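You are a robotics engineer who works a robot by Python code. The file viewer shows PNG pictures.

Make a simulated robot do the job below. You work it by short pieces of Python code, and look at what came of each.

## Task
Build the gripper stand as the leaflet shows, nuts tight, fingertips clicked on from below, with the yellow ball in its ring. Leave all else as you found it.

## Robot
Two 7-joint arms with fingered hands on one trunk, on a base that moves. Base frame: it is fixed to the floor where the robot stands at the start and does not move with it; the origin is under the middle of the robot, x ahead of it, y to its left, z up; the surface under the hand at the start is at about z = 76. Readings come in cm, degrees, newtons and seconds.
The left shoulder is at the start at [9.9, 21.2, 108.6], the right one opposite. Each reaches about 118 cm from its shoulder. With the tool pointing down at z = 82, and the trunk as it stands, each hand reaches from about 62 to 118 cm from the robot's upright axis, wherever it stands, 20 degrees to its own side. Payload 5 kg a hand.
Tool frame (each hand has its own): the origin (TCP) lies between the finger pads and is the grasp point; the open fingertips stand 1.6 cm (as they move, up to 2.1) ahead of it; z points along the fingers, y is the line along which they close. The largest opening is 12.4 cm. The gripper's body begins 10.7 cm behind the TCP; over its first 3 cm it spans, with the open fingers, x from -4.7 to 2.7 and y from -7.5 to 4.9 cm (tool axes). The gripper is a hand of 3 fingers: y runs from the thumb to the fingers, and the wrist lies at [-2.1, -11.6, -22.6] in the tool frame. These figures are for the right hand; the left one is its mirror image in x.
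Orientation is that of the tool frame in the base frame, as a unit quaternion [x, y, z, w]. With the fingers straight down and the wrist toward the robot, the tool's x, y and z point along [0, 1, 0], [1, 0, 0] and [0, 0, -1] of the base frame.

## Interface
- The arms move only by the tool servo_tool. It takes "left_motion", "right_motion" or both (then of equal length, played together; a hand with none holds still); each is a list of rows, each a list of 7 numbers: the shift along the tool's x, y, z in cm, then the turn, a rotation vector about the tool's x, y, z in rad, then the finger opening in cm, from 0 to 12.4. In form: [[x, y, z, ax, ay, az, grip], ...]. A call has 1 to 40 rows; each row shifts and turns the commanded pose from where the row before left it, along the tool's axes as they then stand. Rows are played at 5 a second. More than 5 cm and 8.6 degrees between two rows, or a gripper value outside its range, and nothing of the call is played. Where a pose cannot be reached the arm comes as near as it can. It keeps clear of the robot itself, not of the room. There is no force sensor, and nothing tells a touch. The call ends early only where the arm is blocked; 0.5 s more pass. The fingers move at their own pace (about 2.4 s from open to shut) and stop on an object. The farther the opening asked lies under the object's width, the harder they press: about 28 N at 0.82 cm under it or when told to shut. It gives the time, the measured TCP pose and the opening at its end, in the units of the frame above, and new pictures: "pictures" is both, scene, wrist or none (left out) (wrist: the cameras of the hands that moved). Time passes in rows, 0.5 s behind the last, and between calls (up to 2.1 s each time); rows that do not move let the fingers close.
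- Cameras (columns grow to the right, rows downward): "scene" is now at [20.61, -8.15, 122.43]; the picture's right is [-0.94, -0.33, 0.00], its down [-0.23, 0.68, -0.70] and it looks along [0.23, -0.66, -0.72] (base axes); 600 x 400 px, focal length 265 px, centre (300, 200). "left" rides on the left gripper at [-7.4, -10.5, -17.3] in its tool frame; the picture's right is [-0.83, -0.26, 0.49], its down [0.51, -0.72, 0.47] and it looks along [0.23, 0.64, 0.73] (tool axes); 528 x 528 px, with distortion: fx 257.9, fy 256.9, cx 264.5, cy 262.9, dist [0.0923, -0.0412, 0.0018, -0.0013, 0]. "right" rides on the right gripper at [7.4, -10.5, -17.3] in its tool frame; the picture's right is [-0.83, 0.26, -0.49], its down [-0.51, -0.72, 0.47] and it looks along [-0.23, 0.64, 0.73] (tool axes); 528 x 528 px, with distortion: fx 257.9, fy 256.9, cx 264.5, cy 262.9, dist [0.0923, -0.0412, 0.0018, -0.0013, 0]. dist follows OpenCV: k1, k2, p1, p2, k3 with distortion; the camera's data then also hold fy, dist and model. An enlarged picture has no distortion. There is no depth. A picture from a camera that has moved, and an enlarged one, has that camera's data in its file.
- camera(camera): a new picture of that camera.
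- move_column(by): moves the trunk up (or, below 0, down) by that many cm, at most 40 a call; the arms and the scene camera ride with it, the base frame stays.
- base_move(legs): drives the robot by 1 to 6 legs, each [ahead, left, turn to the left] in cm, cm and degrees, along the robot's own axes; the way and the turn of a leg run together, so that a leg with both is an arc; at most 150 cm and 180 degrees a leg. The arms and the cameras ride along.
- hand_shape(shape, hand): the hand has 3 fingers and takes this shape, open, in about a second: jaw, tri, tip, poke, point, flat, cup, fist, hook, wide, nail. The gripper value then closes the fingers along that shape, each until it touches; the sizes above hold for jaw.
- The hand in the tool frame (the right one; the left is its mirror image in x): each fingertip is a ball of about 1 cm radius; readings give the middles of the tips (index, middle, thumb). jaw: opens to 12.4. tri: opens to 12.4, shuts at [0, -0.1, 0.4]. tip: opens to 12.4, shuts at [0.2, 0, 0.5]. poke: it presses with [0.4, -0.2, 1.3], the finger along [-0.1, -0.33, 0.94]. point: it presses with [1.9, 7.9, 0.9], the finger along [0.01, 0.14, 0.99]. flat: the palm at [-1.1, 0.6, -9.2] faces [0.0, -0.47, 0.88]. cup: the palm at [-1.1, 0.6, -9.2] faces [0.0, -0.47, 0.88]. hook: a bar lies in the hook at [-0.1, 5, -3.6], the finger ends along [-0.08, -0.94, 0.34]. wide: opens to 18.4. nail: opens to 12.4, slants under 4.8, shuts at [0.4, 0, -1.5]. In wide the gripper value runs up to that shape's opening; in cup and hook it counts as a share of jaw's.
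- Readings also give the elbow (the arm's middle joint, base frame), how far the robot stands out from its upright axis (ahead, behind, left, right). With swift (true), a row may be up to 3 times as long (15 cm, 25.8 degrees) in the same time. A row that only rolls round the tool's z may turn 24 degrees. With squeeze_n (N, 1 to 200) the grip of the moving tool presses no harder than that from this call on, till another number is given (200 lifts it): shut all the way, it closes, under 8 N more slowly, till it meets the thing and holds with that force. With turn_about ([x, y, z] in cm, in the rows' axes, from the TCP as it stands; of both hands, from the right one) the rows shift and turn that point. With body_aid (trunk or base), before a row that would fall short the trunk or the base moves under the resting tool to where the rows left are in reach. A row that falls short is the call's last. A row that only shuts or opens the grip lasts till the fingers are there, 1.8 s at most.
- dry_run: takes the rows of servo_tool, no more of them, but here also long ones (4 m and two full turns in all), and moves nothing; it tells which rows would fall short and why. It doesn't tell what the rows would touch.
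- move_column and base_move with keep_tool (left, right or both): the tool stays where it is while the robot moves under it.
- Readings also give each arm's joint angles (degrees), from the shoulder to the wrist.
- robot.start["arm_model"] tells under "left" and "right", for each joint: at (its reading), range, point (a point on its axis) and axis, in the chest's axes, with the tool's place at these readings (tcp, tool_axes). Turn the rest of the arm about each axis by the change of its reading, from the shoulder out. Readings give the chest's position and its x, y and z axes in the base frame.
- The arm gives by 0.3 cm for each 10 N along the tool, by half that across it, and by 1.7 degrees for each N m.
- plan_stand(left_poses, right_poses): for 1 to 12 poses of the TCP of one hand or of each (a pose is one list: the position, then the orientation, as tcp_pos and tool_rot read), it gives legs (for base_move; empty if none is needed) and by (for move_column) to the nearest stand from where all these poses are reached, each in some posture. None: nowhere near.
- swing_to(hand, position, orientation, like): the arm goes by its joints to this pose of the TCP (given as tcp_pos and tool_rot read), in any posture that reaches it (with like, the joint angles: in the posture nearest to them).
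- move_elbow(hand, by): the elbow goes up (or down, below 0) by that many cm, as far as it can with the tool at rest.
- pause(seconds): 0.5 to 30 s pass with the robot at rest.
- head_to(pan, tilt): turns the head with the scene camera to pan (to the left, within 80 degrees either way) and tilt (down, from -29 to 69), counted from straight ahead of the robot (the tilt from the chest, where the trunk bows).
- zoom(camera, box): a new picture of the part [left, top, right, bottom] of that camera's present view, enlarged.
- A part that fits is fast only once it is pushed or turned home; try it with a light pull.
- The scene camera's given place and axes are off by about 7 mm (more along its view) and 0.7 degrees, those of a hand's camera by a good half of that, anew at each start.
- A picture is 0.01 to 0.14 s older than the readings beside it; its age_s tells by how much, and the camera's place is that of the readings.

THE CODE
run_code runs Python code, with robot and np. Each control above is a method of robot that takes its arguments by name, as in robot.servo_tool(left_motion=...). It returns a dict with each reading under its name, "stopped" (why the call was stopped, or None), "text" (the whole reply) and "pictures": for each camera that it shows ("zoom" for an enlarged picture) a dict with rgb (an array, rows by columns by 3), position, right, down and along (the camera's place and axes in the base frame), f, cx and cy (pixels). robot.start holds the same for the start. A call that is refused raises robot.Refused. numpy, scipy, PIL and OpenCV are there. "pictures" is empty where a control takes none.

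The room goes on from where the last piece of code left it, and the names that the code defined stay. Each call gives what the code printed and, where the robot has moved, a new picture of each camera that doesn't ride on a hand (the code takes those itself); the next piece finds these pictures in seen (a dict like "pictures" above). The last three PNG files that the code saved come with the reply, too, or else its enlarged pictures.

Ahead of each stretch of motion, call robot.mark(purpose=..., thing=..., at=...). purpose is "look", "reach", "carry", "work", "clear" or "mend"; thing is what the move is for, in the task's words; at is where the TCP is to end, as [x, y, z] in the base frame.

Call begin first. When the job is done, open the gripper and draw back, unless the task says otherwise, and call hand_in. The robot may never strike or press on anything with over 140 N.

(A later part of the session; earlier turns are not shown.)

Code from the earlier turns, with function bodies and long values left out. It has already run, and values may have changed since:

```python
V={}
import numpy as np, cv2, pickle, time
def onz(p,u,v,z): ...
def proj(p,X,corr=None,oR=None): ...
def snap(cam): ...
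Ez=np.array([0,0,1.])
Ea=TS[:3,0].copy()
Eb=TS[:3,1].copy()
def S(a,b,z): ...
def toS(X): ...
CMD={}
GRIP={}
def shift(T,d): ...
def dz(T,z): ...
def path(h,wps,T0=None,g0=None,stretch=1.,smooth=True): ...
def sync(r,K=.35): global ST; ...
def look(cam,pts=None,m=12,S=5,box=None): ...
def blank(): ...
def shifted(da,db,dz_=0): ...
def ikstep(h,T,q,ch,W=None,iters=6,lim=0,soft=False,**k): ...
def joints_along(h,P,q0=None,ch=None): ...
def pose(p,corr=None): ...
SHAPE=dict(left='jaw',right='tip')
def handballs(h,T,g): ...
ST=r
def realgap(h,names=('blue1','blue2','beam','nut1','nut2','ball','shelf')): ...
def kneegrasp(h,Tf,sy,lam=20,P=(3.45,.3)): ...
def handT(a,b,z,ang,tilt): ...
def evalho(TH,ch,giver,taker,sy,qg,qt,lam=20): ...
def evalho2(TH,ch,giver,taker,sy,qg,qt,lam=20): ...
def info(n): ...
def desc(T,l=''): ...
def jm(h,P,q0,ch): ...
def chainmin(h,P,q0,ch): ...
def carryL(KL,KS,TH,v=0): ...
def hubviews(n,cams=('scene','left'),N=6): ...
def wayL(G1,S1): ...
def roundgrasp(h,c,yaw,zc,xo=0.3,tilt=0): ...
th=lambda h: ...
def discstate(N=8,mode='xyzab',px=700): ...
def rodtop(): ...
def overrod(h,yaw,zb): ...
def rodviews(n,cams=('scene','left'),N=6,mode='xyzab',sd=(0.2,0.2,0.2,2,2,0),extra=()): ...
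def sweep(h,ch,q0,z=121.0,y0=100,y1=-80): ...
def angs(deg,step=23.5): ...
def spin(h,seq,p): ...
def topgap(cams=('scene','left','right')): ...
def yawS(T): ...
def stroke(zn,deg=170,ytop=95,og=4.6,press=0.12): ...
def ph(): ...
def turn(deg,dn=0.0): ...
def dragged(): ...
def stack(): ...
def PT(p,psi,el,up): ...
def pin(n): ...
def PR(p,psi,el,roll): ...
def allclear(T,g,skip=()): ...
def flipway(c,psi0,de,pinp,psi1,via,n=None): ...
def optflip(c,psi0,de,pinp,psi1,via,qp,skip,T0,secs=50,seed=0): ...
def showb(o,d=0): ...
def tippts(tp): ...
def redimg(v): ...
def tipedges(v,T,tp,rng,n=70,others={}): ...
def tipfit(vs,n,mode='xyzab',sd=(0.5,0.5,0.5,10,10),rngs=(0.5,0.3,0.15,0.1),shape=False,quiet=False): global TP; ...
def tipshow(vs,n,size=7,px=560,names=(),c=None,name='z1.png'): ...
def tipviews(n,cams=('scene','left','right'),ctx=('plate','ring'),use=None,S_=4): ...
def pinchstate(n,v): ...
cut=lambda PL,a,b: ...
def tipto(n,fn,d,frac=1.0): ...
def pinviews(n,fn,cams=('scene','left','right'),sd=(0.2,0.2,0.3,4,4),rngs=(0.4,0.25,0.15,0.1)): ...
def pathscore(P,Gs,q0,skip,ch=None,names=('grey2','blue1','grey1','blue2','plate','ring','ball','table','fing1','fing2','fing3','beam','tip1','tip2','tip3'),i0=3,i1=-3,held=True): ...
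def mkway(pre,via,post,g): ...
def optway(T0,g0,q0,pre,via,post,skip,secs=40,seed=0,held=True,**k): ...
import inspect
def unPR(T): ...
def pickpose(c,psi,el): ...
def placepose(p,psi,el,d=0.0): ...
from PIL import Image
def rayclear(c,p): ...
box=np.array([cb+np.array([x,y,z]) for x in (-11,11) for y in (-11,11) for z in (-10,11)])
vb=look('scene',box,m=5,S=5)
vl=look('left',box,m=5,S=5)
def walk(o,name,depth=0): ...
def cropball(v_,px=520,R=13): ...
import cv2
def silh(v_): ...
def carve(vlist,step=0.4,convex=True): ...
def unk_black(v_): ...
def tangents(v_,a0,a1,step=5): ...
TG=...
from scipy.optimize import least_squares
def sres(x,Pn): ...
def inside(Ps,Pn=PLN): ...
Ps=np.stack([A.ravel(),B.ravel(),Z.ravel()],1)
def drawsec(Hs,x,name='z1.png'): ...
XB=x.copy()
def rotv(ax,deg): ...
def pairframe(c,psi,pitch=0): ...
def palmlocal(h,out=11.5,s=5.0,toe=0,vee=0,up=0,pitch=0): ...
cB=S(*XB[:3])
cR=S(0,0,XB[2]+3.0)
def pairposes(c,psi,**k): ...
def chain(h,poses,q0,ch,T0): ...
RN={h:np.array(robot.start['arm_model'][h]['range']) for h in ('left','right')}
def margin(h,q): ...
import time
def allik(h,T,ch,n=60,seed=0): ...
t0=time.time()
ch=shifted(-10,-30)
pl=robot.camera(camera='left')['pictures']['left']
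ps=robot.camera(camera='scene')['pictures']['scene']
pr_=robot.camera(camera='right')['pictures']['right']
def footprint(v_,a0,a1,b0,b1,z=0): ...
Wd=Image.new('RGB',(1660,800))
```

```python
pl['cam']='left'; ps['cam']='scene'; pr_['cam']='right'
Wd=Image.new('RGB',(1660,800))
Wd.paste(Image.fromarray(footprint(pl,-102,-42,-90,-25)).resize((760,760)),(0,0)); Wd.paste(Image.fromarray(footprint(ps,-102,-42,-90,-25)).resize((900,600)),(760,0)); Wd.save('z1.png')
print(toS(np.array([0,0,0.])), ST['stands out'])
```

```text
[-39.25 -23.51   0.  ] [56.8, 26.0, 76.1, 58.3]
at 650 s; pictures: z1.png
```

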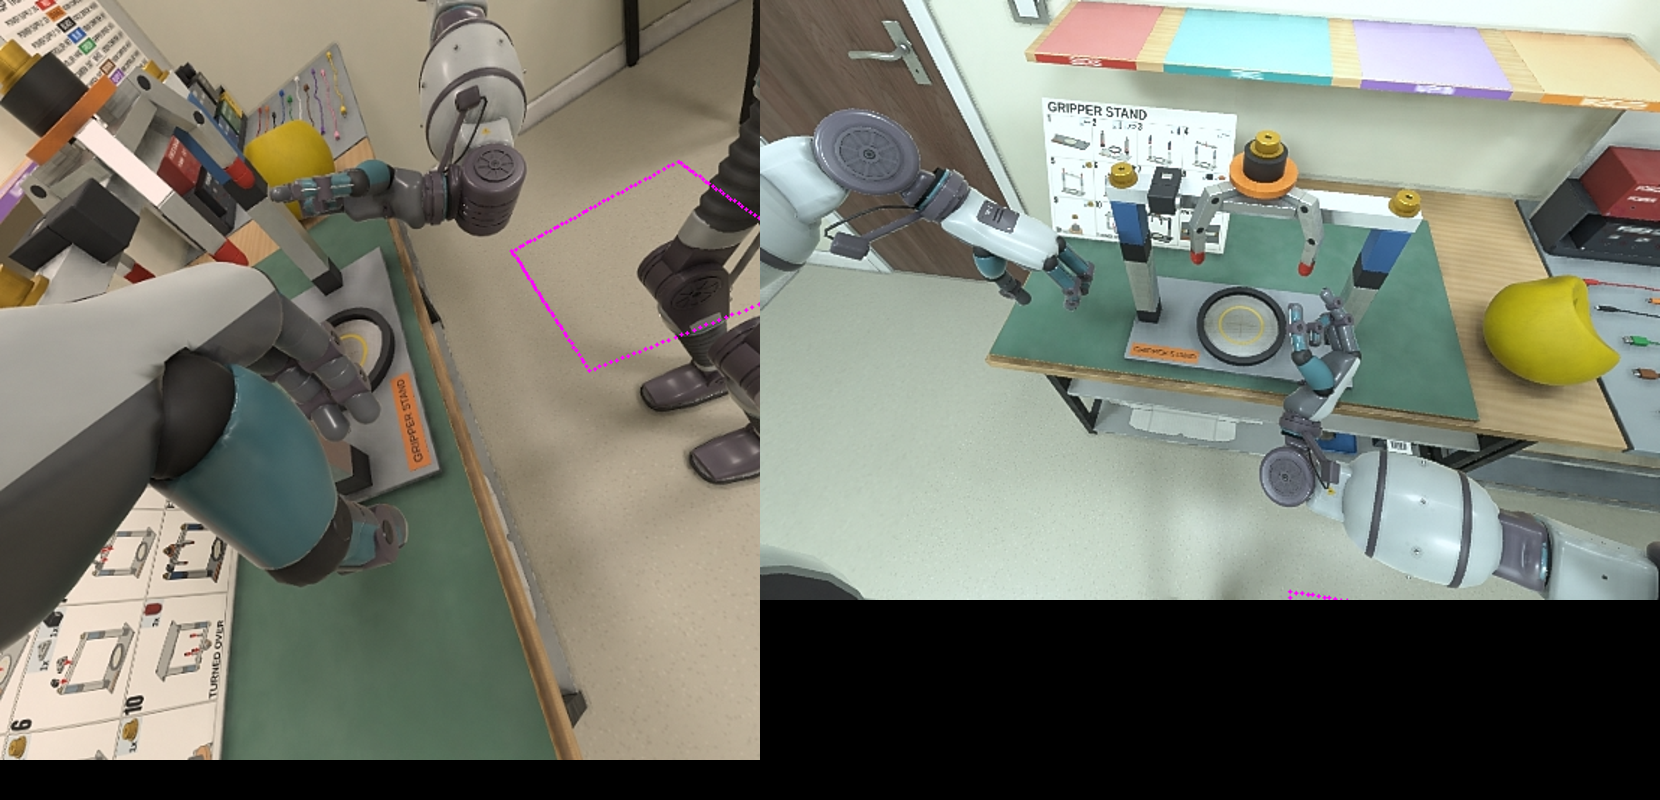

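```python
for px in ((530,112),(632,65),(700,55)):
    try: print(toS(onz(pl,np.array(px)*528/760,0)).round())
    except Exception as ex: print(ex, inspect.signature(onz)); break
def simchain(h,segs,q0,T0):
    """segs: [(ch, [poses])] ; between segs the base moves under the arm (joints stay)"""
    q=np.array(q0,float); T=T0; rep=[]
    for ch,dT,poses in segs:
        T=shift(T,dT)
        P,_=path(h,[(x_,4.0,None) for x_ in poses],T0=T,g0=5); o=joints_along(h,P,q0=q,ch=ch)
        Q=np.array([x_[0] for x_ in o]); q=Q[-1]; T=poses[-1]
        rep.append((q.round().astype(int).tolist(),round(min(margin(h,x_) for x_ in Q)),round(np.abs(Q[:,5]).min()),round(max(x_[1] for x_ in o),1),toS(o[-1][3][3]).round().astype(int).tolist()))
    return rep
for ab in (-72,-80):
  for pit in (5,20,35):
    da=ab+60.6
    for h in ('right','left'):
        pre0=pairposes(S(-18,0,92),0,pitch=pit,out=15)[h]
        pk=pairposes(cB,0,pitch=pit)[h]; rt=pairposes(S(-17,XB[1],XB[2]+5.5),0,pitch=pit)[h]
        rep=simchain(h,[(shifted(0,0),np.zeros(3),[pre0]),(shifted(da,XB[1]),da*Ea+XB[1]*Eb,[pk]),(shifted(da,XB[1]),np.zeros(3),[dz(pk,5.5),rt])],ST[h+'_joint angles'],CMD[h])
        print(ab,pit,h,*rep,sep='  ')
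blank()
```

```text
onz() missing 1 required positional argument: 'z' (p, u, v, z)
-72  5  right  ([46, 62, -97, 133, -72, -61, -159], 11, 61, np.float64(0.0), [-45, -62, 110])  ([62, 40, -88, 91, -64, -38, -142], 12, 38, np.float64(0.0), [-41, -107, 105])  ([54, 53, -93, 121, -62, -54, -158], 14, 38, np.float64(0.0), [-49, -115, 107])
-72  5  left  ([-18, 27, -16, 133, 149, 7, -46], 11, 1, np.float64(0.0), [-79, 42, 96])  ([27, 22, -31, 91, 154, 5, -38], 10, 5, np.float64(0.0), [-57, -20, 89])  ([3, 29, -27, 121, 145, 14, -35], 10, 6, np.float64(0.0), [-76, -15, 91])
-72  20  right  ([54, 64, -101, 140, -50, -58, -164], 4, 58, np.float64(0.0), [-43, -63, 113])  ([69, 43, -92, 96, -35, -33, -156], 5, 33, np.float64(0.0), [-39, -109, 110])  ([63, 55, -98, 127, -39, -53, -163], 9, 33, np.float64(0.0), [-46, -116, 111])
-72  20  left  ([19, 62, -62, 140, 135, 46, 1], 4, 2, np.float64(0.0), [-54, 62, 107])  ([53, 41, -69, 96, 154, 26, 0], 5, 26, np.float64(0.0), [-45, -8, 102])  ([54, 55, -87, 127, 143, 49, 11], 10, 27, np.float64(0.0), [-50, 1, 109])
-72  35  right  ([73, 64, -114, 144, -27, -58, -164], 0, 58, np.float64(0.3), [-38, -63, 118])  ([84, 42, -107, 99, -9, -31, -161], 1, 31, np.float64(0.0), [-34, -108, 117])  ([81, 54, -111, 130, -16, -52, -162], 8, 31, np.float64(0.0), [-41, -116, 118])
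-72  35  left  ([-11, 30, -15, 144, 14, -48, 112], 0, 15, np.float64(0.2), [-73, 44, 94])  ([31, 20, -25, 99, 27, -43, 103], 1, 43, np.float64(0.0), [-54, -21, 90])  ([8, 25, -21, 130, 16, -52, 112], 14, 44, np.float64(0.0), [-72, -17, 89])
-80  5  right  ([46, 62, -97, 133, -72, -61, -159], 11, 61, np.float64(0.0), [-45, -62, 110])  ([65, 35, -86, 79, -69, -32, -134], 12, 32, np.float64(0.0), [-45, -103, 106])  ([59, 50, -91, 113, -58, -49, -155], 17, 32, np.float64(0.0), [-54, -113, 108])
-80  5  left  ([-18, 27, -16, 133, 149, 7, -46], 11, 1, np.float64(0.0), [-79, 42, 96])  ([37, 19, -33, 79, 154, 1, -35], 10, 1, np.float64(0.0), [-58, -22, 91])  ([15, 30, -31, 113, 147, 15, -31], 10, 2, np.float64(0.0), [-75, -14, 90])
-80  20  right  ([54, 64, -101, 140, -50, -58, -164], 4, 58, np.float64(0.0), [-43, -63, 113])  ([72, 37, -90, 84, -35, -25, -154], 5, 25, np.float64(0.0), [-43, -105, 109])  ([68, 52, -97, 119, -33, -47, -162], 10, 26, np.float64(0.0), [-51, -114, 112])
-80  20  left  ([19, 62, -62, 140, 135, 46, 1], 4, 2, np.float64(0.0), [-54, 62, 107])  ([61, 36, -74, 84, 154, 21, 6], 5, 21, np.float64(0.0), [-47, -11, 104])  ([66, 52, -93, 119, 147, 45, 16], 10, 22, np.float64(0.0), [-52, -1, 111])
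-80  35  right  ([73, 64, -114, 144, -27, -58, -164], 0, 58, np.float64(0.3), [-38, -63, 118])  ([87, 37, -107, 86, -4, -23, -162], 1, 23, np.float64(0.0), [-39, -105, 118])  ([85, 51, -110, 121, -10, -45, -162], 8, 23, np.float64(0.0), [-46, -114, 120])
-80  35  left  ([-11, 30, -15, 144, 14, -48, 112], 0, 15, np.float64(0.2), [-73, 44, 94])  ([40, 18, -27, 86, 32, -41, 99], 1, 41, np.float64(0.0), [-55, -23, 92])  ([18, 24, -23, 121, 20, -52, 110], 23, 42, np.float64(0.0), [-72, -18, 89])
at 650 s; pictures: none, as the robot has not moved
```

```python
for px in ((530,112),(632,65),(700,45)):
    print(np.round(toS(onz(pl,px[0]*528/760,px[1]*528/760,0))))
# sweep of both arms for the step: back 15, then right
for h in ('right','left'):
    res={}
    for da,db in [(-t,0) for t in (0,3,6,10,15)]+[(-15,-t) for t in (10,20,30,40,50,58)]:
        T=shift(CMD[h],da*Ea+db*Eb); o=joints_along(h,[T],ch=shifted(da,db))[-1]
        X,rr_=handballs(h,T,GRIP[h])[:2] if isinstance(handballs(h,T,GRIP[h]),tuple) else (None,None)
        res[(da,db)]=X is not None and round(float(toS(X[np.argmax(X@Ea+rr_)])[0]+rr_[np.argmax(X@Ea+rr_)]),1)
    print(h,'front-most a',res)
print([allclear(shift(CMD['right'],-t*Ea),4.2)[:2] for t in (0,2,4,8,15)])
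blank()
```

```text
[ -82. -175.    0.]
[-123. -161.    0.]
[-143. -147.    0.]
right front-most a {(0, 0): -4.2, (-3, 0): -7.2, (-6, 0): -10.2, (-10, 0): -14.2, (-15, 0): -19.2, (-15, -10): -19.2, (-15, -20): -19.2, (-15, -30): -19.2, (-15, -40): -19.2, (-15, -50): -19.2, (-15, -58): -19.3}
left front-most a {(0, 0): -8.3, (-3, 0): -11.3, (-6, 0): -14.3, (-10, 0): -18.3, (-15, 0): -23.3, (-15, -10): -23.3, (-15, -20): -23.3, (-15, -30): -23.3, (-15, -40): -23.3, (-15, -50): -23.3, (-15, -58): -23.3}
[[(3.5, 'grey2', 0), (3.9, 'fing2', 0)], [(4.7, 'fing2', 0), (4.9, 'grey2', 0)], [(4.7, 'fing2', 0), (5.9, 'tip3', 0)], [(7.7, 'fing2', 0), (8.4, 'tip3', 0)], [(12.9, 'fing2', 0), (14.7, 'tip3', 0)]]
at 650 s; pictures: none, as the robot has not moved
```

```python
def baselegs(lst):
    hd=np.radians(ST['robot x, y, heading'][2]); Rb=np.array([[np.cos(hd),np.sin(hd)],[-np.sin(hd),np.cos(hd)]])
    return [[float(x_) for x_ in Rb@(da*Ea+db*Eb)[:2]]+[0.0] for da,db in lst]
def basepos(): return toS(np.r_[ST['robot x, y, heading'][:2],0.0])[:2]
bp=basepos(); print(bp)
robot.mark(purpose='reach',thing='yellow ball',at=[round(float(x_),1) for x_ in pairposes(cB,0,pitch=10)['right'][:3,3]])
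r=robot.base_move(legs=baselegs([(-10,0),(-76-bp[0]+10,XB[1]-bp[1])]))
sync(r,1.0); print(r['stopped'], basepos(), ST['robot x, y, heading'][2], unPR(CMD['right']), unPR(CMD['left']), r['right_joint angles'], r['left_joint angles'], r['chest position'])
vb2=look('scene',box,m=5,S=5); vl2=look('left',box,m=5,S=4)
Wd=Image.new('RGB',(1500,750))
for i,v_ in enumerate((vb2,vl2)):
    im=Image.fromarray(v_['rgb']); s=750/max(im.size); Wd.paste(im.resize((int(im.size[0]*s),int(im.size[1]*s)),Image.LANCZOS),(750*i,0))
Wd.save('z1.png')
```

```text
[-60.64   0.17]
None [-76.14 -57.59] -14.6 [ -23.2  -67.9   98.7   32.7   39.2 -169. ] [ -28.8  -28.8  100.2   74.4  -89.7 -113. ] [42.1, 41.7, -83.8, 112.8, -85.2, -90.9, -131.3] [42.0, 75.5, -31.5, 124.5, 101.5, -65.5, -46.4] [-42.2, -24.4, 133.53]
at 656 s; pictures: scene, z1.png
```

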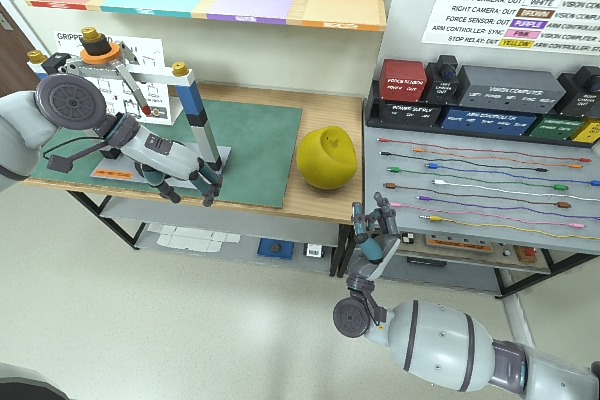

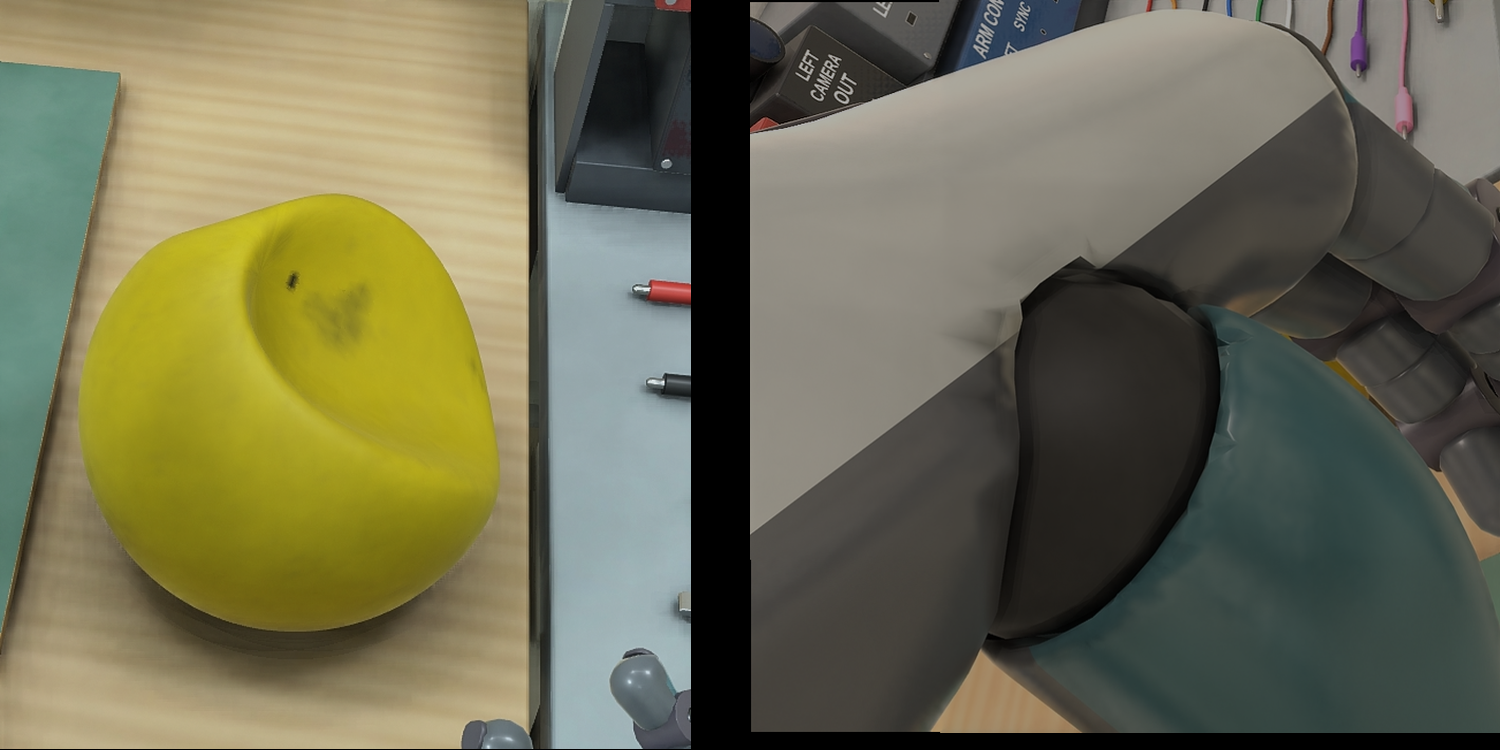

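```python
r=robot.hand_shape(shape='cup',hand='right'); sync(r,0); SHAPE['right']='cup'; GRIP['right']=12.4
print(r['right_fingertips'], r['right_width'])
r=robot.hand_shape(shape='cup',hand='left'); sync(r,0); SHAPE['left']='cup'; GRIP['left']=12.4
print(r['left_fingertips'], r['left_width'])
def handbox(h):
    T=CMD[h]; return np.array([T[:3,3]+T[:3,:3]@np.array([x_,y_,z_]) for x_ in (-8,8) for y_ in (-13,15) for z_ in (-22,0)])
hv=[look('scene',handbox('right'),m=3,S=4),look('scene',handbox('left'),m=3,S=4),look('left',handbox('right'),m=3,S=3)]
pl=robot.camera(camera='left')['pictures']['left']; pr_=robot.camera(camera='right')['pictures']['right']; pl['cam']='left'; pr_['cam']='right'
Wd=Image.new('RGB',(1800,1200))
for i,v_ in enumerate(hv+[pl,pr_]):
    im=Image.fromarray(v_['rgb']); s=600/max(im.size); Wd.paste(im.resize((int(im.size[0]*s),int(im.size[1]*s)),Image.LANCZOS),(600*(i%3),600*(i//3)))
Wd.save('z1.png')
```

```text
[[2.3, 12.04, -3.16], [-1.41, 12.96, -2.25], [6.75, 4.75, -4.22]] 5.4
[[-2.51, 11.96, -3.24], [1.39, 13.11, -2.54], [-6.86, 4.77, -4.24]] 5.57
at 658 s; pictures: scene, z1.png
```

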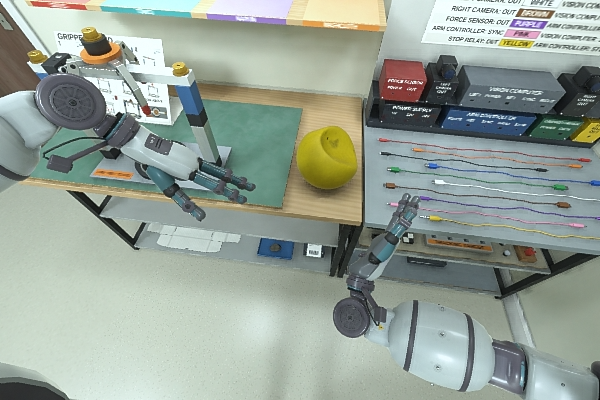

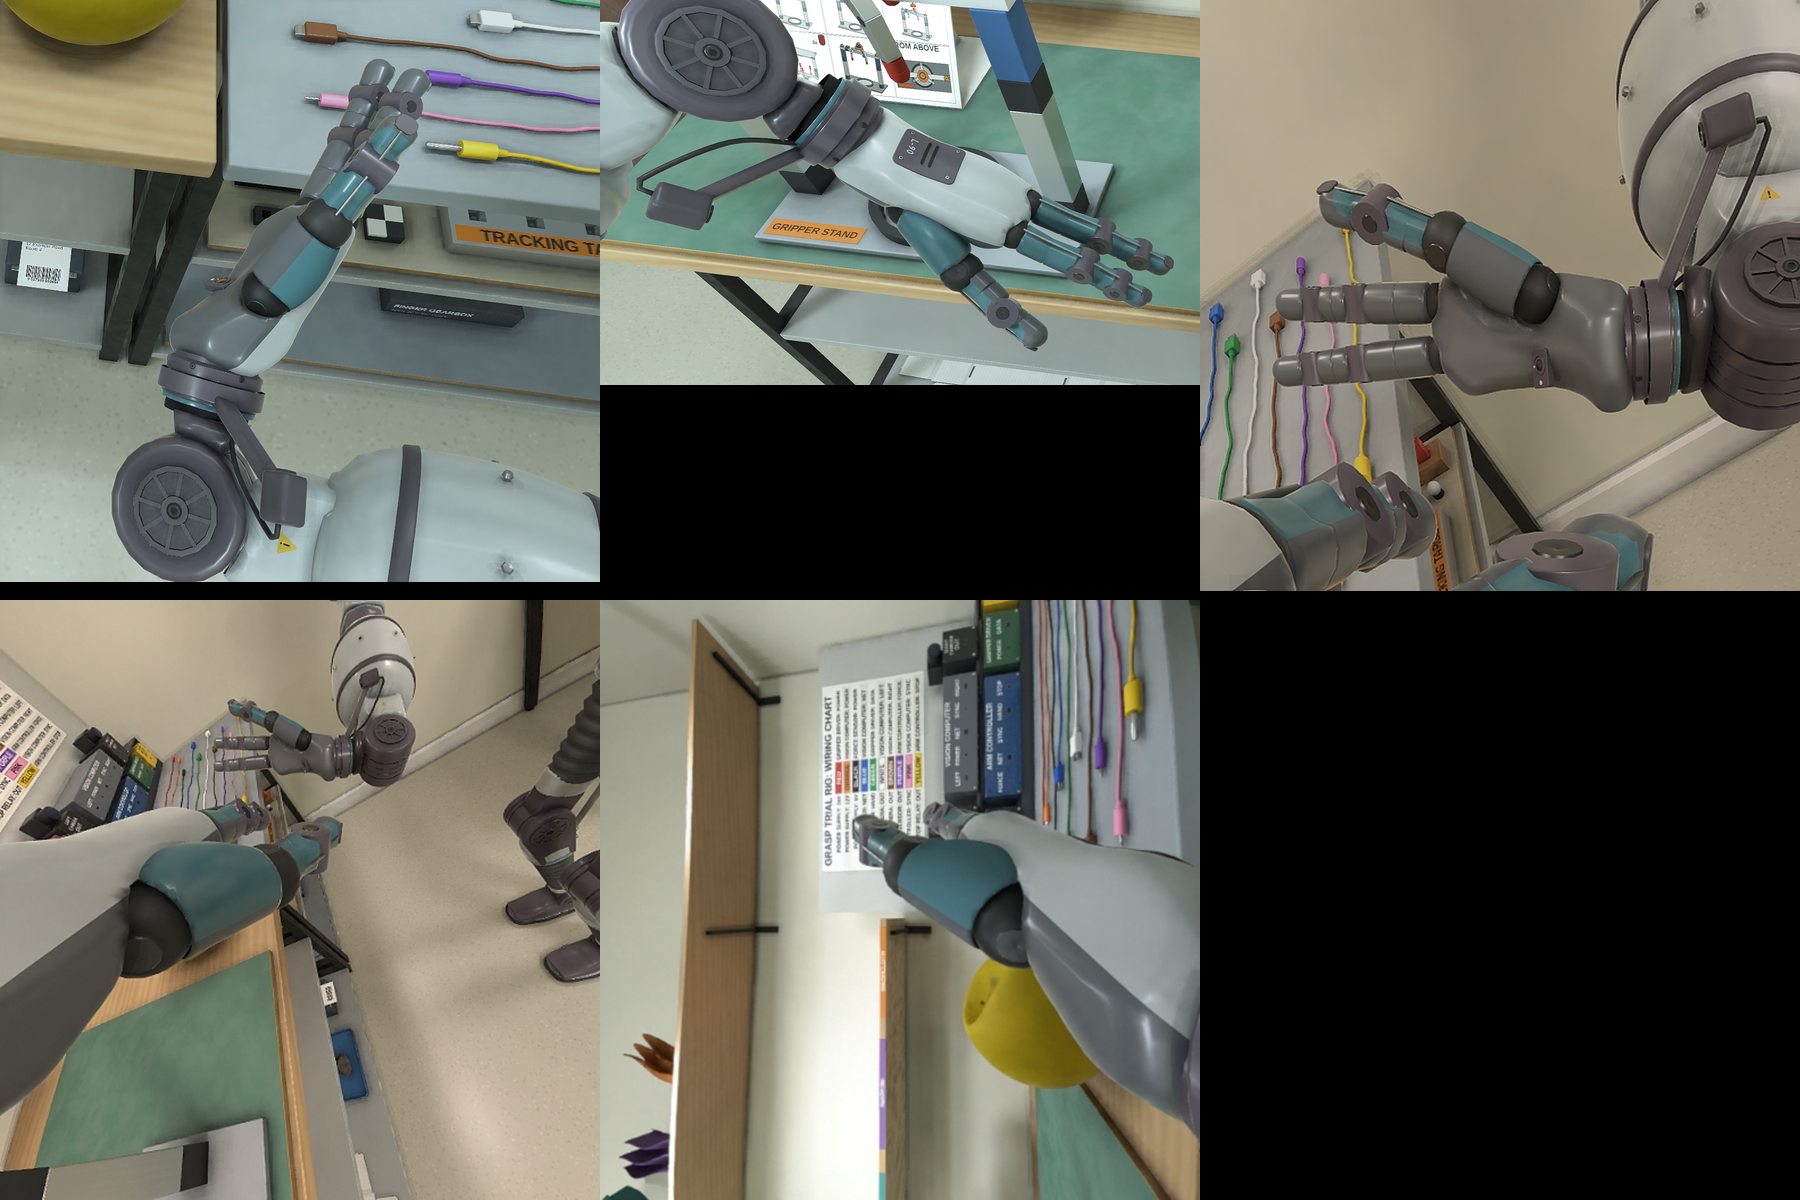

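```python
vr2=look('right',box,m=5,S=4)
TG['vb2']=tangents(vb2,0,355)
print('vb2',np.round(sres(XB,TG['vb2'])[::3],1).tolist())
t_=tangents(vr2,60,270); print('vr2',np.round(sres(XB,t_)[::2],1).tolist()); print(np.round(t_[::2,:3],2).tolist())
def drawsphere(v_,x,im,col=(255,0,255)):
    C_=np.array(v_['position']); c=S(*x[:3]); d=c-C_; L=np.linalg.norm(d); d/=L; e1=np.cross(d,Ez); e1/=np.linalg.norm(e1); e2=np.cross(d,e1)
    rr=x[3]*np.sqrt(1-(x[3]/L)**2); cc=c-d*x[3]**2/L; t=np.linspace(0,2*np.pi,120)[:,None]
    for u in proj(v_,cc+rr*(np.cos(t)*e1+np.sin(t)*e2)): cv2.circle(im,(int(u[0]),int(u[1])),1,col,-1)
    return im
Wd=Image.new('RGB',(1600,800))
for i,v_ in enumerate((vb2,vr2)):
    im=drawsphere(v_,XB,np.ascontiguousarray(v_['rgb']).copy()); im=Image.fromarray(im); s=800/max(im.size); Wd.paste(im.resize((int(im.size[0]*s),int(im.size[1]*s)),Image.LANCZOS),(800*i,0))
Wd.save('z1.png'); print(toS(np.array(vr2['position'])))
```

```text
vb2 [-1.6, -1.0, -0.8, -0.8, -0.7, -0.6, -0.6, -0.4, -0.3, -0.1, 0.0, 0.1, 0.2, 0.3, 0.3, 0.3, 0.0, -0.5, -0.2, -0.1, -0.4, -0.9, -1.5, -2.0]
vr2 [-1.5, -1.5, -1.4, -1.2, -1.0, -0.8, -0.6, -0.3, -0.0, 0.2, 0.4, 0.4, 0.1, -0.2, -0.5, -0.7, -0.9, -1.0, -1.2, -1.7, -2.4, -3.4]
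[[-0.5, 0.71, -0.49], [-0.5, 0.79, -0.37], [-0.48, 0.84, -0.23], [-0.46, 0.88, -0.08], [-0.43, 0.9, 0.08], [-0.39, 0.89, 0.25], [-0.34, 0.84, 0.42], [-0.29, 0.76, 0.59], [-0.23, 0.64, 0.73], [-0.17, 0.49, 0.85], [-0.1, 0.33, 0.94], [-0.04, 0.16, 0.99], [0.01, -0.02, 1.0], [0.06, -0.19, 0.98], [0.1, -0.35, 0.93], [0.13, -0.5, 0.86], [0.15, -0.63, 0.76], [0.15, -0.75, 0.64], [0.15, -0.85, 0.51], [0.15, -0.92, 0.36], [0.14, -0.97, 0.19], [0.13, -0.99, 0.02]]
[-44.12 -71.02  94.99]
at 658 s; pictures: z1.png
```

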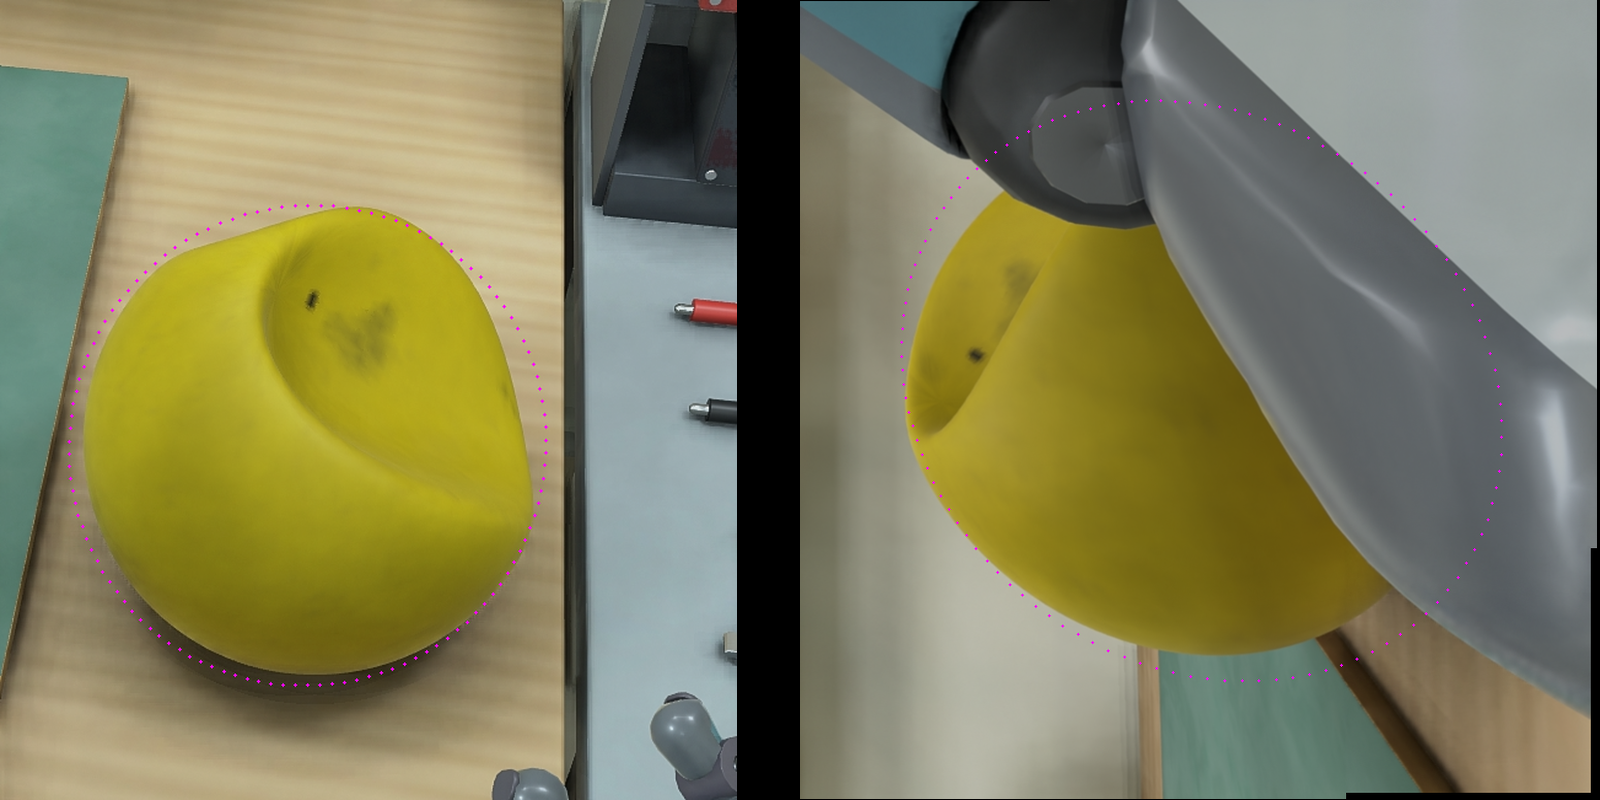

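```python
o_=pose(vb2); print(type(o_), [np.shape(x_) for x_ in o_])
def tangents(v_,a0,a1,step=5):
    m=silh(v_); pts=cv2.findNonZero(m)[:,0,:].astype(float); out=[]
    o_=pose(v_); C_=[x_ for x_ in o_ if np.shape(x_)==(3,)][0]
    def ray(u):
        zz=C_[2]-50; p=onz(v_,u[0],u[1],zz); d=p-C_
        if d@np.array(v_['along'])<0: d=-d
        return d/np.linalg.norm(d)
    for an in np.arange(a0,a1+0.1,step):
        n2=np.array([np.cos(np.radians(an)),np.sin(np.radians(an))]); i=(pts@n2).argmax(); u=pts[i]+0.5*n2; t=np.array([-n2[1],n2[0]])
        n=np.cross(ray(u-20*t),ray(u+20*t)); n/=np.linalg.norm(n)
        if n@ray(u+20*n2)<0: n=-n
        nS=np.array([n@Ea,n@Eb,n[2]]); out.append(np.r_[nS,nS@toS(C_)])
    return np.array(out)
TG={'C':tangents(V['C'],0,355),'E':tangents(V['E'],0,355),'ER':tangents(V['ER'],0,355),'vb':tangents(vb,0,355),'vb2':tangents(vb2,0,355),
    'CR':tangents(V['CR'],-120,60),'S':tangents(V['S'],125,345),'vl':tangents(vl,-150,0),'vr2':tangents(vr2,60,220)}
PLN=np.vstack(list(TG.values()))
x=np.array([4.4,-58,85,10.2])
dents=[np.array([0.0,-0.7,0.7]),np.array([0.7,0.4,0.55])]
sel_=np.all([PLN[:,:3]@(d/np.linalg.norm(d))<c_ for d,c_ in zip(dents,(0.55,0.75))],0)
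x=least_squares(lambda x:sres(x,PLN[sel_]),x,loss='soft_l1',f_scale=0.15).x
print(x.round(2), sel_.sum(), sres(x,PLN[sel_]).std())
for k,Pn in TG.items(): print(k,np.round(sres(x,Pn)[::3],1).tolist())
XB=x.copy(); cB=S(*XB[:3])
Hs=np.vstack([p[inside(p,PLN)] for p in np.array_split(Ps,20)]); Hs=Hs[np.linalg.norm(Hs-XB[:3],axis=1)<XB[3]+0.7]
drawsec(Hs,x)
```

```text
<class 'tuple'> [(3,), (3, 3)]
[  4.14 -57.97  84.59  10.47] 229 0.11868190659358917
C [-2.5, -1.5, -0.7, -0.2, 0.0, 0.0, 0.0, 0.0, -0.0, -0.0, -0.0, -0.3, -0.0, 0.0, 0.0, 0.0, 0.0, -0.1, -0.7, -0.2, -0.0, -0.5, -1.3, -2.3]
E [-1.7, -0.8, -0.3, -0.0, -0.0, -0.0, -0.0, -0.0, -0.0, -0.1, -0.7, -0.3, 0.0, 0.0, 0.1, 0.1, -0.0, -0.7, -0.3, -0.1, -0.6, -1.4, -2.5, -2.7]
ER [-1.1, -1.5, -0.7, -0.1, 0.1, 0.1, 0.2, 0.2, 0.2, 0.2, 0.2, 0.1, 0.1, 0.1, 0.1, -0.0, -0.0, -0.1, -0.5, -0.9, -0.3, -0.1, -0.2, -0.5]
vb [-1.3, -0.7, -0.2, -0.1, -0.0, -0.0, -0.0, -0.0, -0.0, -0.1, -0.0, 0.0, 0.1, 0.1, 0.1, 0.1, 0.1, -0.5, -0.3, -0.0, -0.6, -1.6, -2.8, -2.3]
vb2 [-0.9, -0.3, -0.0, -0.1, 0.0, 0.0, -0.0, 0.0, 0.0, 0.1, 0.0, 0.0, 0.0, 0.1, 0.0, 0.0, -0.2, -0.7, -0.3, -0.1, -0.3, -0.6, -1.1, -1.5]
CR [-0.0, -0.0, -0.1, -0.2, -0.2, -0.1, -0.1, -0.0, -0.0, -0.2, -0.6, -0.4, 0.0]
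S [-0.1, 0.0, 0.1, 0.2, 0.2, -0.1, -0.5, -0.1, 0.1, -0.4, -1.4, -2.8, -2.1, -1.0, -0.4]
vl [-0.4, -1.2, -1.9, -1.5, -0.7, -0.2, 0.0, -0.0, -0.0, -0.0, -0.4]
vr2 [-0.1, -0.2, -0.2, -0.2, -0.1, -0.1, -0.1, -0.2, -0.7, -1.4, -1.8]
at 658 s; pictures: z1.png
```

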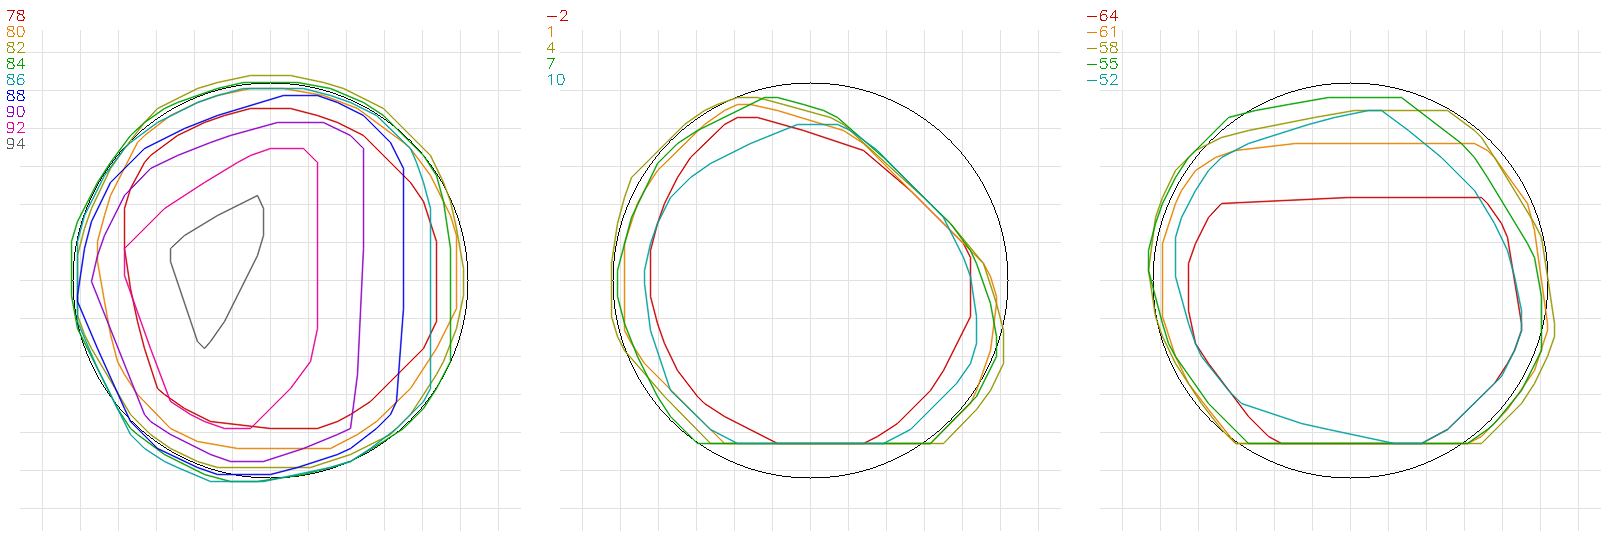

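```python
r=robot.camera(camera='scene'); print(r.get('right_fingertips'), r.get('left_fingertips'))
FT={'right':np.array(ST['right_fingertips']),'left':np.array(ST['left_fingertips'])}
def cupballs(h,ft=None):
    m=1 if h=='right' else -1; M=np.array([m,1,1]); ft=FT[h] if ft is None else np.array(ft); out=[]
    def cap(p,q,r0,r1,n):
        for t in np.linspace(0,1,n): out.append(np.r_[np.array(p)*(1-t)+np.array(q)*t,r0*(1-t)+r1*t])
    cap(np.array([1.3,3.6,-8.6])*M,ft[0],1.3,1.02,9); cap(np.array([-1.6,3.9,-8.6])*M,ft[1],1.3,1.02,9)
    cap(np.array([4.0,-1.0,-7.8])*M,ft[2],1.4,1.05,7); cap(np.array([1.6,-4.6,-11])*M,np.array([4.0,-1.0,-7.8])*M,1.9,1.8,4)
    for x_ in (0.8,-1.6): cap(np.array([x_,2.0,-10.0])*M,np.array([x_-0.3,-4.5,-14.0])*M,2.1,2.4,5)
    cap(np.array([-1.3,-5,-15])*M,np.array([-2.1,-7,-16.8])*M,3.5,3.5,2); cap(np.array([-2.1,-11.6,-22.6])*M+np.array([2.5,0,0]),np.array([-2.1,-11.6,-22.6])*M-np.array([2.5,0,0]),4.6,4.6,2)
    out.append(np.r_[np.array([7.7,-11.2,-18.2])*M,2.2])
    return np.array(out)
def drawcup(v_,h,T=None,im=None,ft=None):
    T=CMD[h] if T is None else T; B_=cupballs(h,ft); X=B_[:,:3]@T[:3,:3].T+T[:3,3]
    im=np.ascontiguousarray(v_['rgb']).copy() if im is None else im
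    uv=proj(v_,X); dep=(X-np.array(v_['position']))@np.array(v_['along'])
    for u,d,rr in zip(uv,dep,B_[:,3]):
        if d>3: cv2.circle(im,(int(u[0]),int(u[1])),int(rr*v_['f']/d),(255,0,255),1,cv2.LINE_AA)
    return im
def mosaic(ims,px=600,cols=3,name='z1.png'):
    Wd=Image.new('RGB',(px*min(cols,len(ims)),px*((len(ims)+cols-1)//cols)))
    for i,im in enumerate(ims):
        im=Image.fromarray(im); s=px/max(im.size); Wd.paste(im.resize((int(im.size[0]*s),int(im.size[1]*s)),Image.LANCZOS),(px*(i%cols),px*(i//cols)))
    Wd.save(name)
hv=[look('scene',handbox('right'),m=3,S=4),look('scene',handbox('left'),m=3,S=4),look('left',handbox('right'),m=3,S=3)]
mosaic([drawcup(hv[0],'right'),drawcup(hv[1],'left'),drawcup(hv[2],'right')],px=660)
```

```text
None None
Traceback (most recent call last):
  File "code290", line 25, in <module>
    hv=[look('scene',handbox('right'),m=3,S=4),look('scene',handbox('left'),m=3,S=4),look('left',handbox('right'),m=3,S=3)]
        ~~~~^^^^^^^^^^^^^^^^^^^^^^^^^^^^^^^^^^
  File "code290", line 21, in mosaic
    Wd=Image.new('RGB',(px*min(cols,len(ims)),px*((len(ims)+cols-1)//cols)))
TypeError: '<' not supported between instances of 'list' and 'int'
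at 658 s; pictures: none, as the robot has not moved
```

```python
import gc, types, dis
sheet3=mosaic
mine='walk silh carve unk_black tangents sres inside drawsec rotv pairframe palmlocal pairposes chain margin allik simchain footprint baselegs basepos handbox drawsphere cupballs drawcup mosaic unPR pickpose placepose rayclear cropball box x g A B Z Ps Hs TG PLN RN FT pl ps pr_ vb vl hv sel z ch ch0 dents occ good c3 p2 Rot Image cb cB cR XB Wd im s H P G Q T T0 T3 TL Tb Th Tn Tp Tg Ta Tl Tm Tt v e r o out'.split()
def gnames(co):
    s_=set(i.argval for i in dis.get_instructions(co) if i.opname=='LOAD_GLOBAL')
    for c_ in co.co_consts:
        if isinstance(c_,types.CodeType): s_|=gnames(c_)
    return s_
for k,f_ in list(globals().items()):
    if isinstance(f_,types.FunctionType) and f_.__code__.co_filename.startswith(('code','<string')):
        fn_=f_.__code__.co_filename; num=int(fn_[4:]) if fn_.startswith('code') else 0
        if num<238:
            u=gnames(f_.__code__)&set(mine)-{'Rot','Image'}
            if u: print(k,fn_,u)
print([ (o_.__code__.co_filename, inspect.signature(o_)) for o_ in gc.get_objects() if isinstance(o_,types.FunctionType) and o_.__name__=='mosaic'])
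dis.dis(look)
blank()
```

```text
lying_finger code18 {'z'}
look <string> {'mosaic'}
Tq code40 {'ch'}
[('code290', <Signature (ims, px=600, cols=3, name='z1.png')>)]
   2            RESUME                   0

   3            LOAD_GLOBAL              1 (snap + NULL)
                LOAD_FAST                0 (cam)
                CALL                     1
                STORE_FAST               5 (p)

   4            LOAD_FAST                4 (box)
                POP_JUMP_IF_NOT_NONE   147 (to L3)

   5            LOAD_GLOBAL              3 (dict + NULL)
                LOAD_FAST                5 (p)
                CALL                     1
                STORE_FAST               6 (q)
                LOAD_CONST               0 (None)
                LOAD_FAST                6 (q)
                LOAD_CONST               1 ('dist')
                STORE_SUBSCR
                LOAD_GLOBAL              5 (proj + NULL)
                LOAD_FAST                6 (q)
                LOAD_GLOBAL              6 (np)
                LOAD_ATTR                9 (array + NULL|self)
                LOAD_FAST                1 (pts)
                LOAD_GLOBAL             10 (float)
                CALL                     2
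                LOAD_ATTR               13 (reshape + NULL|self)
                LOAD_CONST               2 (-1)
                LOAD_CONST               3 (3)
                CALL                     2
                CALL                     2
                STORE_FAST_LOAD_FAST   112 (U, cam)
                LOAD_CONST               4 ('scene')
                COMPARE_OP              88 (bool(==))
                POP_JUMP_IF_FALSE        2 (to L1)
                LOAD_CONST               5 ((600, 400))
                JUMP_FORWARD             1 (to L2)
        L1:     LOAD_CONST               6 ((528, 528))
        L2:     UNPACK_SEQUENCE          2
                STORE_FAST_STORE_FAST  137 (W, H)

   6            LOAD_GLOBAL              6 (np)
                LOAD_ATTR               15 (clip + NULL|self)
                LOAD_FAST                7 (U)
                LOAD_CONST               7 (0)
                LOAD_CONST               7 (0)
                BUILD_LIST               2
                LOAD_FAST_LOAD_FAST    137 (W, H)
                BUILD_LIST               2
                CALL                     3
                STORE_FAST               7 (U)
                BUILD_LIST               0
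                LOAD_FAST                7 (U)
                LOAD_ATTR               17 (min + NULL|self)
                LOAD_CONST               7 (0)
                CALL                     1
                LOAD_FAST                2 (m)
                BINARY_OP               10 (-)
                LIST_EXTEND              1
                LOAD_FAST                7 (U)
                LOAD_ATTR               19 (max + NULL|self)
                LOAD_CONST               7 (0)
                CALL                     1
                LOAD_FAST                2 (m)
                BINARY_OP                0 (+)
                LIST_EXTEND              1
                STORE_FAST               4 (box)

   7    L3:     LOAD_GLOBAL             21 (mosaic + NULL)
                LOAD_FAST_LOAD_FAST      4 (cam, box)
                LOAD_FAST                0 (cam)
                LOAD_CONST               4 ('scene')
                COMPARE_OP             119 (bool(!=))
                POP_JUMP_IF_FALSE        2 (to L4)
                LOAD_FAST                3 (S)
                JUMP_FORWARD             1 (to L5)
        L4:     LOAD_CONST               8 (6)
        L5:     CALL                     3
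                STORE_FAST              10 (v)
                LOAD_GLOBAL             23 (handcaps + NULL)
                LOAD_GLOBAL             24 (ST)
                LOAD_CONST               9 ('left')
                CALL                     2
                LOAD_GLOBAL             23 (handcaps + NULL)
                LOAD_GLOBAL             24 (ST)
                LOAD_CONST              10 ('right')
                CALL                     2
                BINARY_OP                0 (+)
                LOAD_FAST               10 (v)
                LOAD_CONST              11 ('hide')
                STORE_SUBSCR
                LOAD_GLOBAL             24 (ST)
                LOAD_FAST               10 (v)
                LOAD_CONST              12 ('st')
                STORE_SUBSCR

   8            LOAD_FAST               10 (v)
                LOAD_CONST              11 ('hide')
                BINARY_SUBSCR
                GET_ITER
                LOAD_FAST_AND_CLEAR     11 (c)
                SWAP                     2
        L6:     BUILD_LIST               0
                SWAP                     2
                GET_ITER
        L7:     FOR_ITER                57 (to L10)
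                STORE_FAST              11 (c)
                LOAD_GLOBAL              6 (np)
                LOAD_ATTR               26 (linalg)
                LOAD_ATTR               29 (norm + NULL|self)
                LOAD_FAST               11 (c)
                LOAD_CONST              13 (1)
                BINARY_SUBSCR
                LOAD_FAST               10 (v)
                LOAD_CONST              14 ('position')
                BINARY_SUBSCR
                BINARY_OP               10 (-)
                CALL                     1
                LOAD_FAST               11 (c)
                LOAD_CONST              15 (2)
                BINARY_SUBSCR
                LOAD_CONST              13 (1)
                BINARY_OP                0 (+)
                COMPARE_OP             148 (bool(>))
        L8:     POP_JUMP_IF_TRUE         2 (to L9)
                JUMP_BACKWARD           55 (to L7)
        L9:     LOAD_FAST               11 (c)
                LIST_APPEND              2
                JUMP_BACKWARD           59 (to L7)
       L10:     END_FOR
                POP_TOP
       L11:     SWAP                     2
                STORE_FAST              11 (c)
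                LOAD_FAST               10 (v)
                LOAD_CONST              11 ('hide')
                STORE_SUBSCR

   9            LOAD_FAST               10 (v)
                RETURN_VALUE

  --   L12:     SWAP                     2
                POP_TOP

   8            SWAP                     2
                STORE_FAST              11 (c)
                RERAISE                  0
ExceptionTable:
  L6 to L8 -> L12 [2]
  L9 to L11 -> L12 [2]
at 658 s; pictures: none, as the robot has not moved
```

```python
def mosaic(cam,box,S_):
    W_,H_=(600,400) if cam=='scene' else (528,528); p=snap(cam)
    l,t,r_,b_=[float(x_) for x_ in box]; l=max(l,0); t=max(t,0); r_=min(r_,W_); b_=min(b_,H_)
    ow,oh=int((r_-l)*S_),int((b_-t)*S_); tw,th=W_/S_,H_/S_
    vv_={k:np.array(p[k],float) for k in ('position','right','down','along')}
    vv_.update(f=p['f']*S_,cx=(p['cx']-l)*S_,cy=(p['cy']-t)*S_,cam=cam)
    Ro=np.stack([vv_['right'],vv_['down'],vv_['along']]); Ko=np.array([[vv_['f'],0,vv_['cx']],[0,vv_['f'],vv_['cy']],[0,0,1]])
    img=np.zeros((oh,ow,3),np.uint8); done=np.zeros((oh,ow),bool)
    pad_=0 if cam=='scene' else 8
    def starts(a,b,w,lim):
        a=max(a-pad_,0); b=min(b+pad_,lim)
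        if b-a<=w: return [float(np.clip((a+b-w)/2,0,lim-w))]
        n=int(np.ceil((b-a-w)/(0.85*w)))+1; return list(np.linspace(a,b-w,n))
    for y0 in starts(t,b_,th,H_):
        for x0 in starts(l,r_,tw,W_):
            z_=robot.zoom(camera=cam,box=[float(x0),float(y0),float(x0+tw),float(y0+th)])['pictures']['zoom']
            Rt=np.stack([np.array(z_[k],float) for k in ('right','down','along')]); Kt=np.array([[z_['f'],0,z_['cx']],[0,z_['f'],z_['cy']],[0,0,1]])
            Hm=Kt@Rt@np.linalg.inv(Ro)@np.linalg.inv(Ko); src=np.ascontiguousarray(z_['rgb']).astype(np.uint8)
            w_=cv2.warpPerspective(src,Hm,(ow,oh),flags=cv2.INTER_CUBIC|cv2.WARP_INVERSE_MAP,borderMode=cv2.BORDER_REPLICATE)
            ok=cv2.warpPerspective(np.ones(src.shape[:2],np.uint8),Hm,(ow,oh),flags=cv2.INTER_NEAREST|cv2.WARP_INVERSE_MAP)>0
            put=ok&~done; img[put]=w_[put]; done|=ok
    vv_['rgb']=img; return vv_
vt=look('scene',box,m=5,S=5)
print(vt['rgb'].shape,vb2['rgb'].shape,vt['f'],vb2['f'],vt['cx'],vb2['cx'],vt['cy'],vb2['cy'])
print(np.round(sres(XB,tangents(vt,0,355))[::3],2).tolist()); print(np.round(sres(XB,TG['vb2'])[::3],2).tolist())
hv=[look('scene',handbox('right'),m=3,S=4),look('scene',handbox('left'),m=3,S=4),look('left',handbox('right'),m=3,S=3)]
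sheet3([drawcup(hv[0],'right'),drawcup(hv[1],'left'),drawcup(hv[2],'right')],px=660)
```

```text
(651, 583, 3) (651, 600, 3) 1588.1999999999998 1587.4 80.90773539852614 89.5 613.5604422416296 613.5
[-0.93, -0.28, -0.03, -0.0, 0.01, 0.02, -0.03, 0.05, 0.04, 0.05, 0.04, 0.04, 0.02, 0.05, 0.04, 0.0, -0.25, -0.71, -0.28, -0.08, -0.26, -0.63, -1.11, -1.47]
[-0.94, -0.28, -0.04, -0.05, 0.0, 0.01, -0.03, 0.04, 0.04, 0.06, 0.05, 0.05, 0.03, 0.06, 0.05, 0.02, -0.24, -0.71, -0.27, -0.07, -0.25, -0.63, -1.12, -1.47]
at 658 s; pictures: z1.png
```

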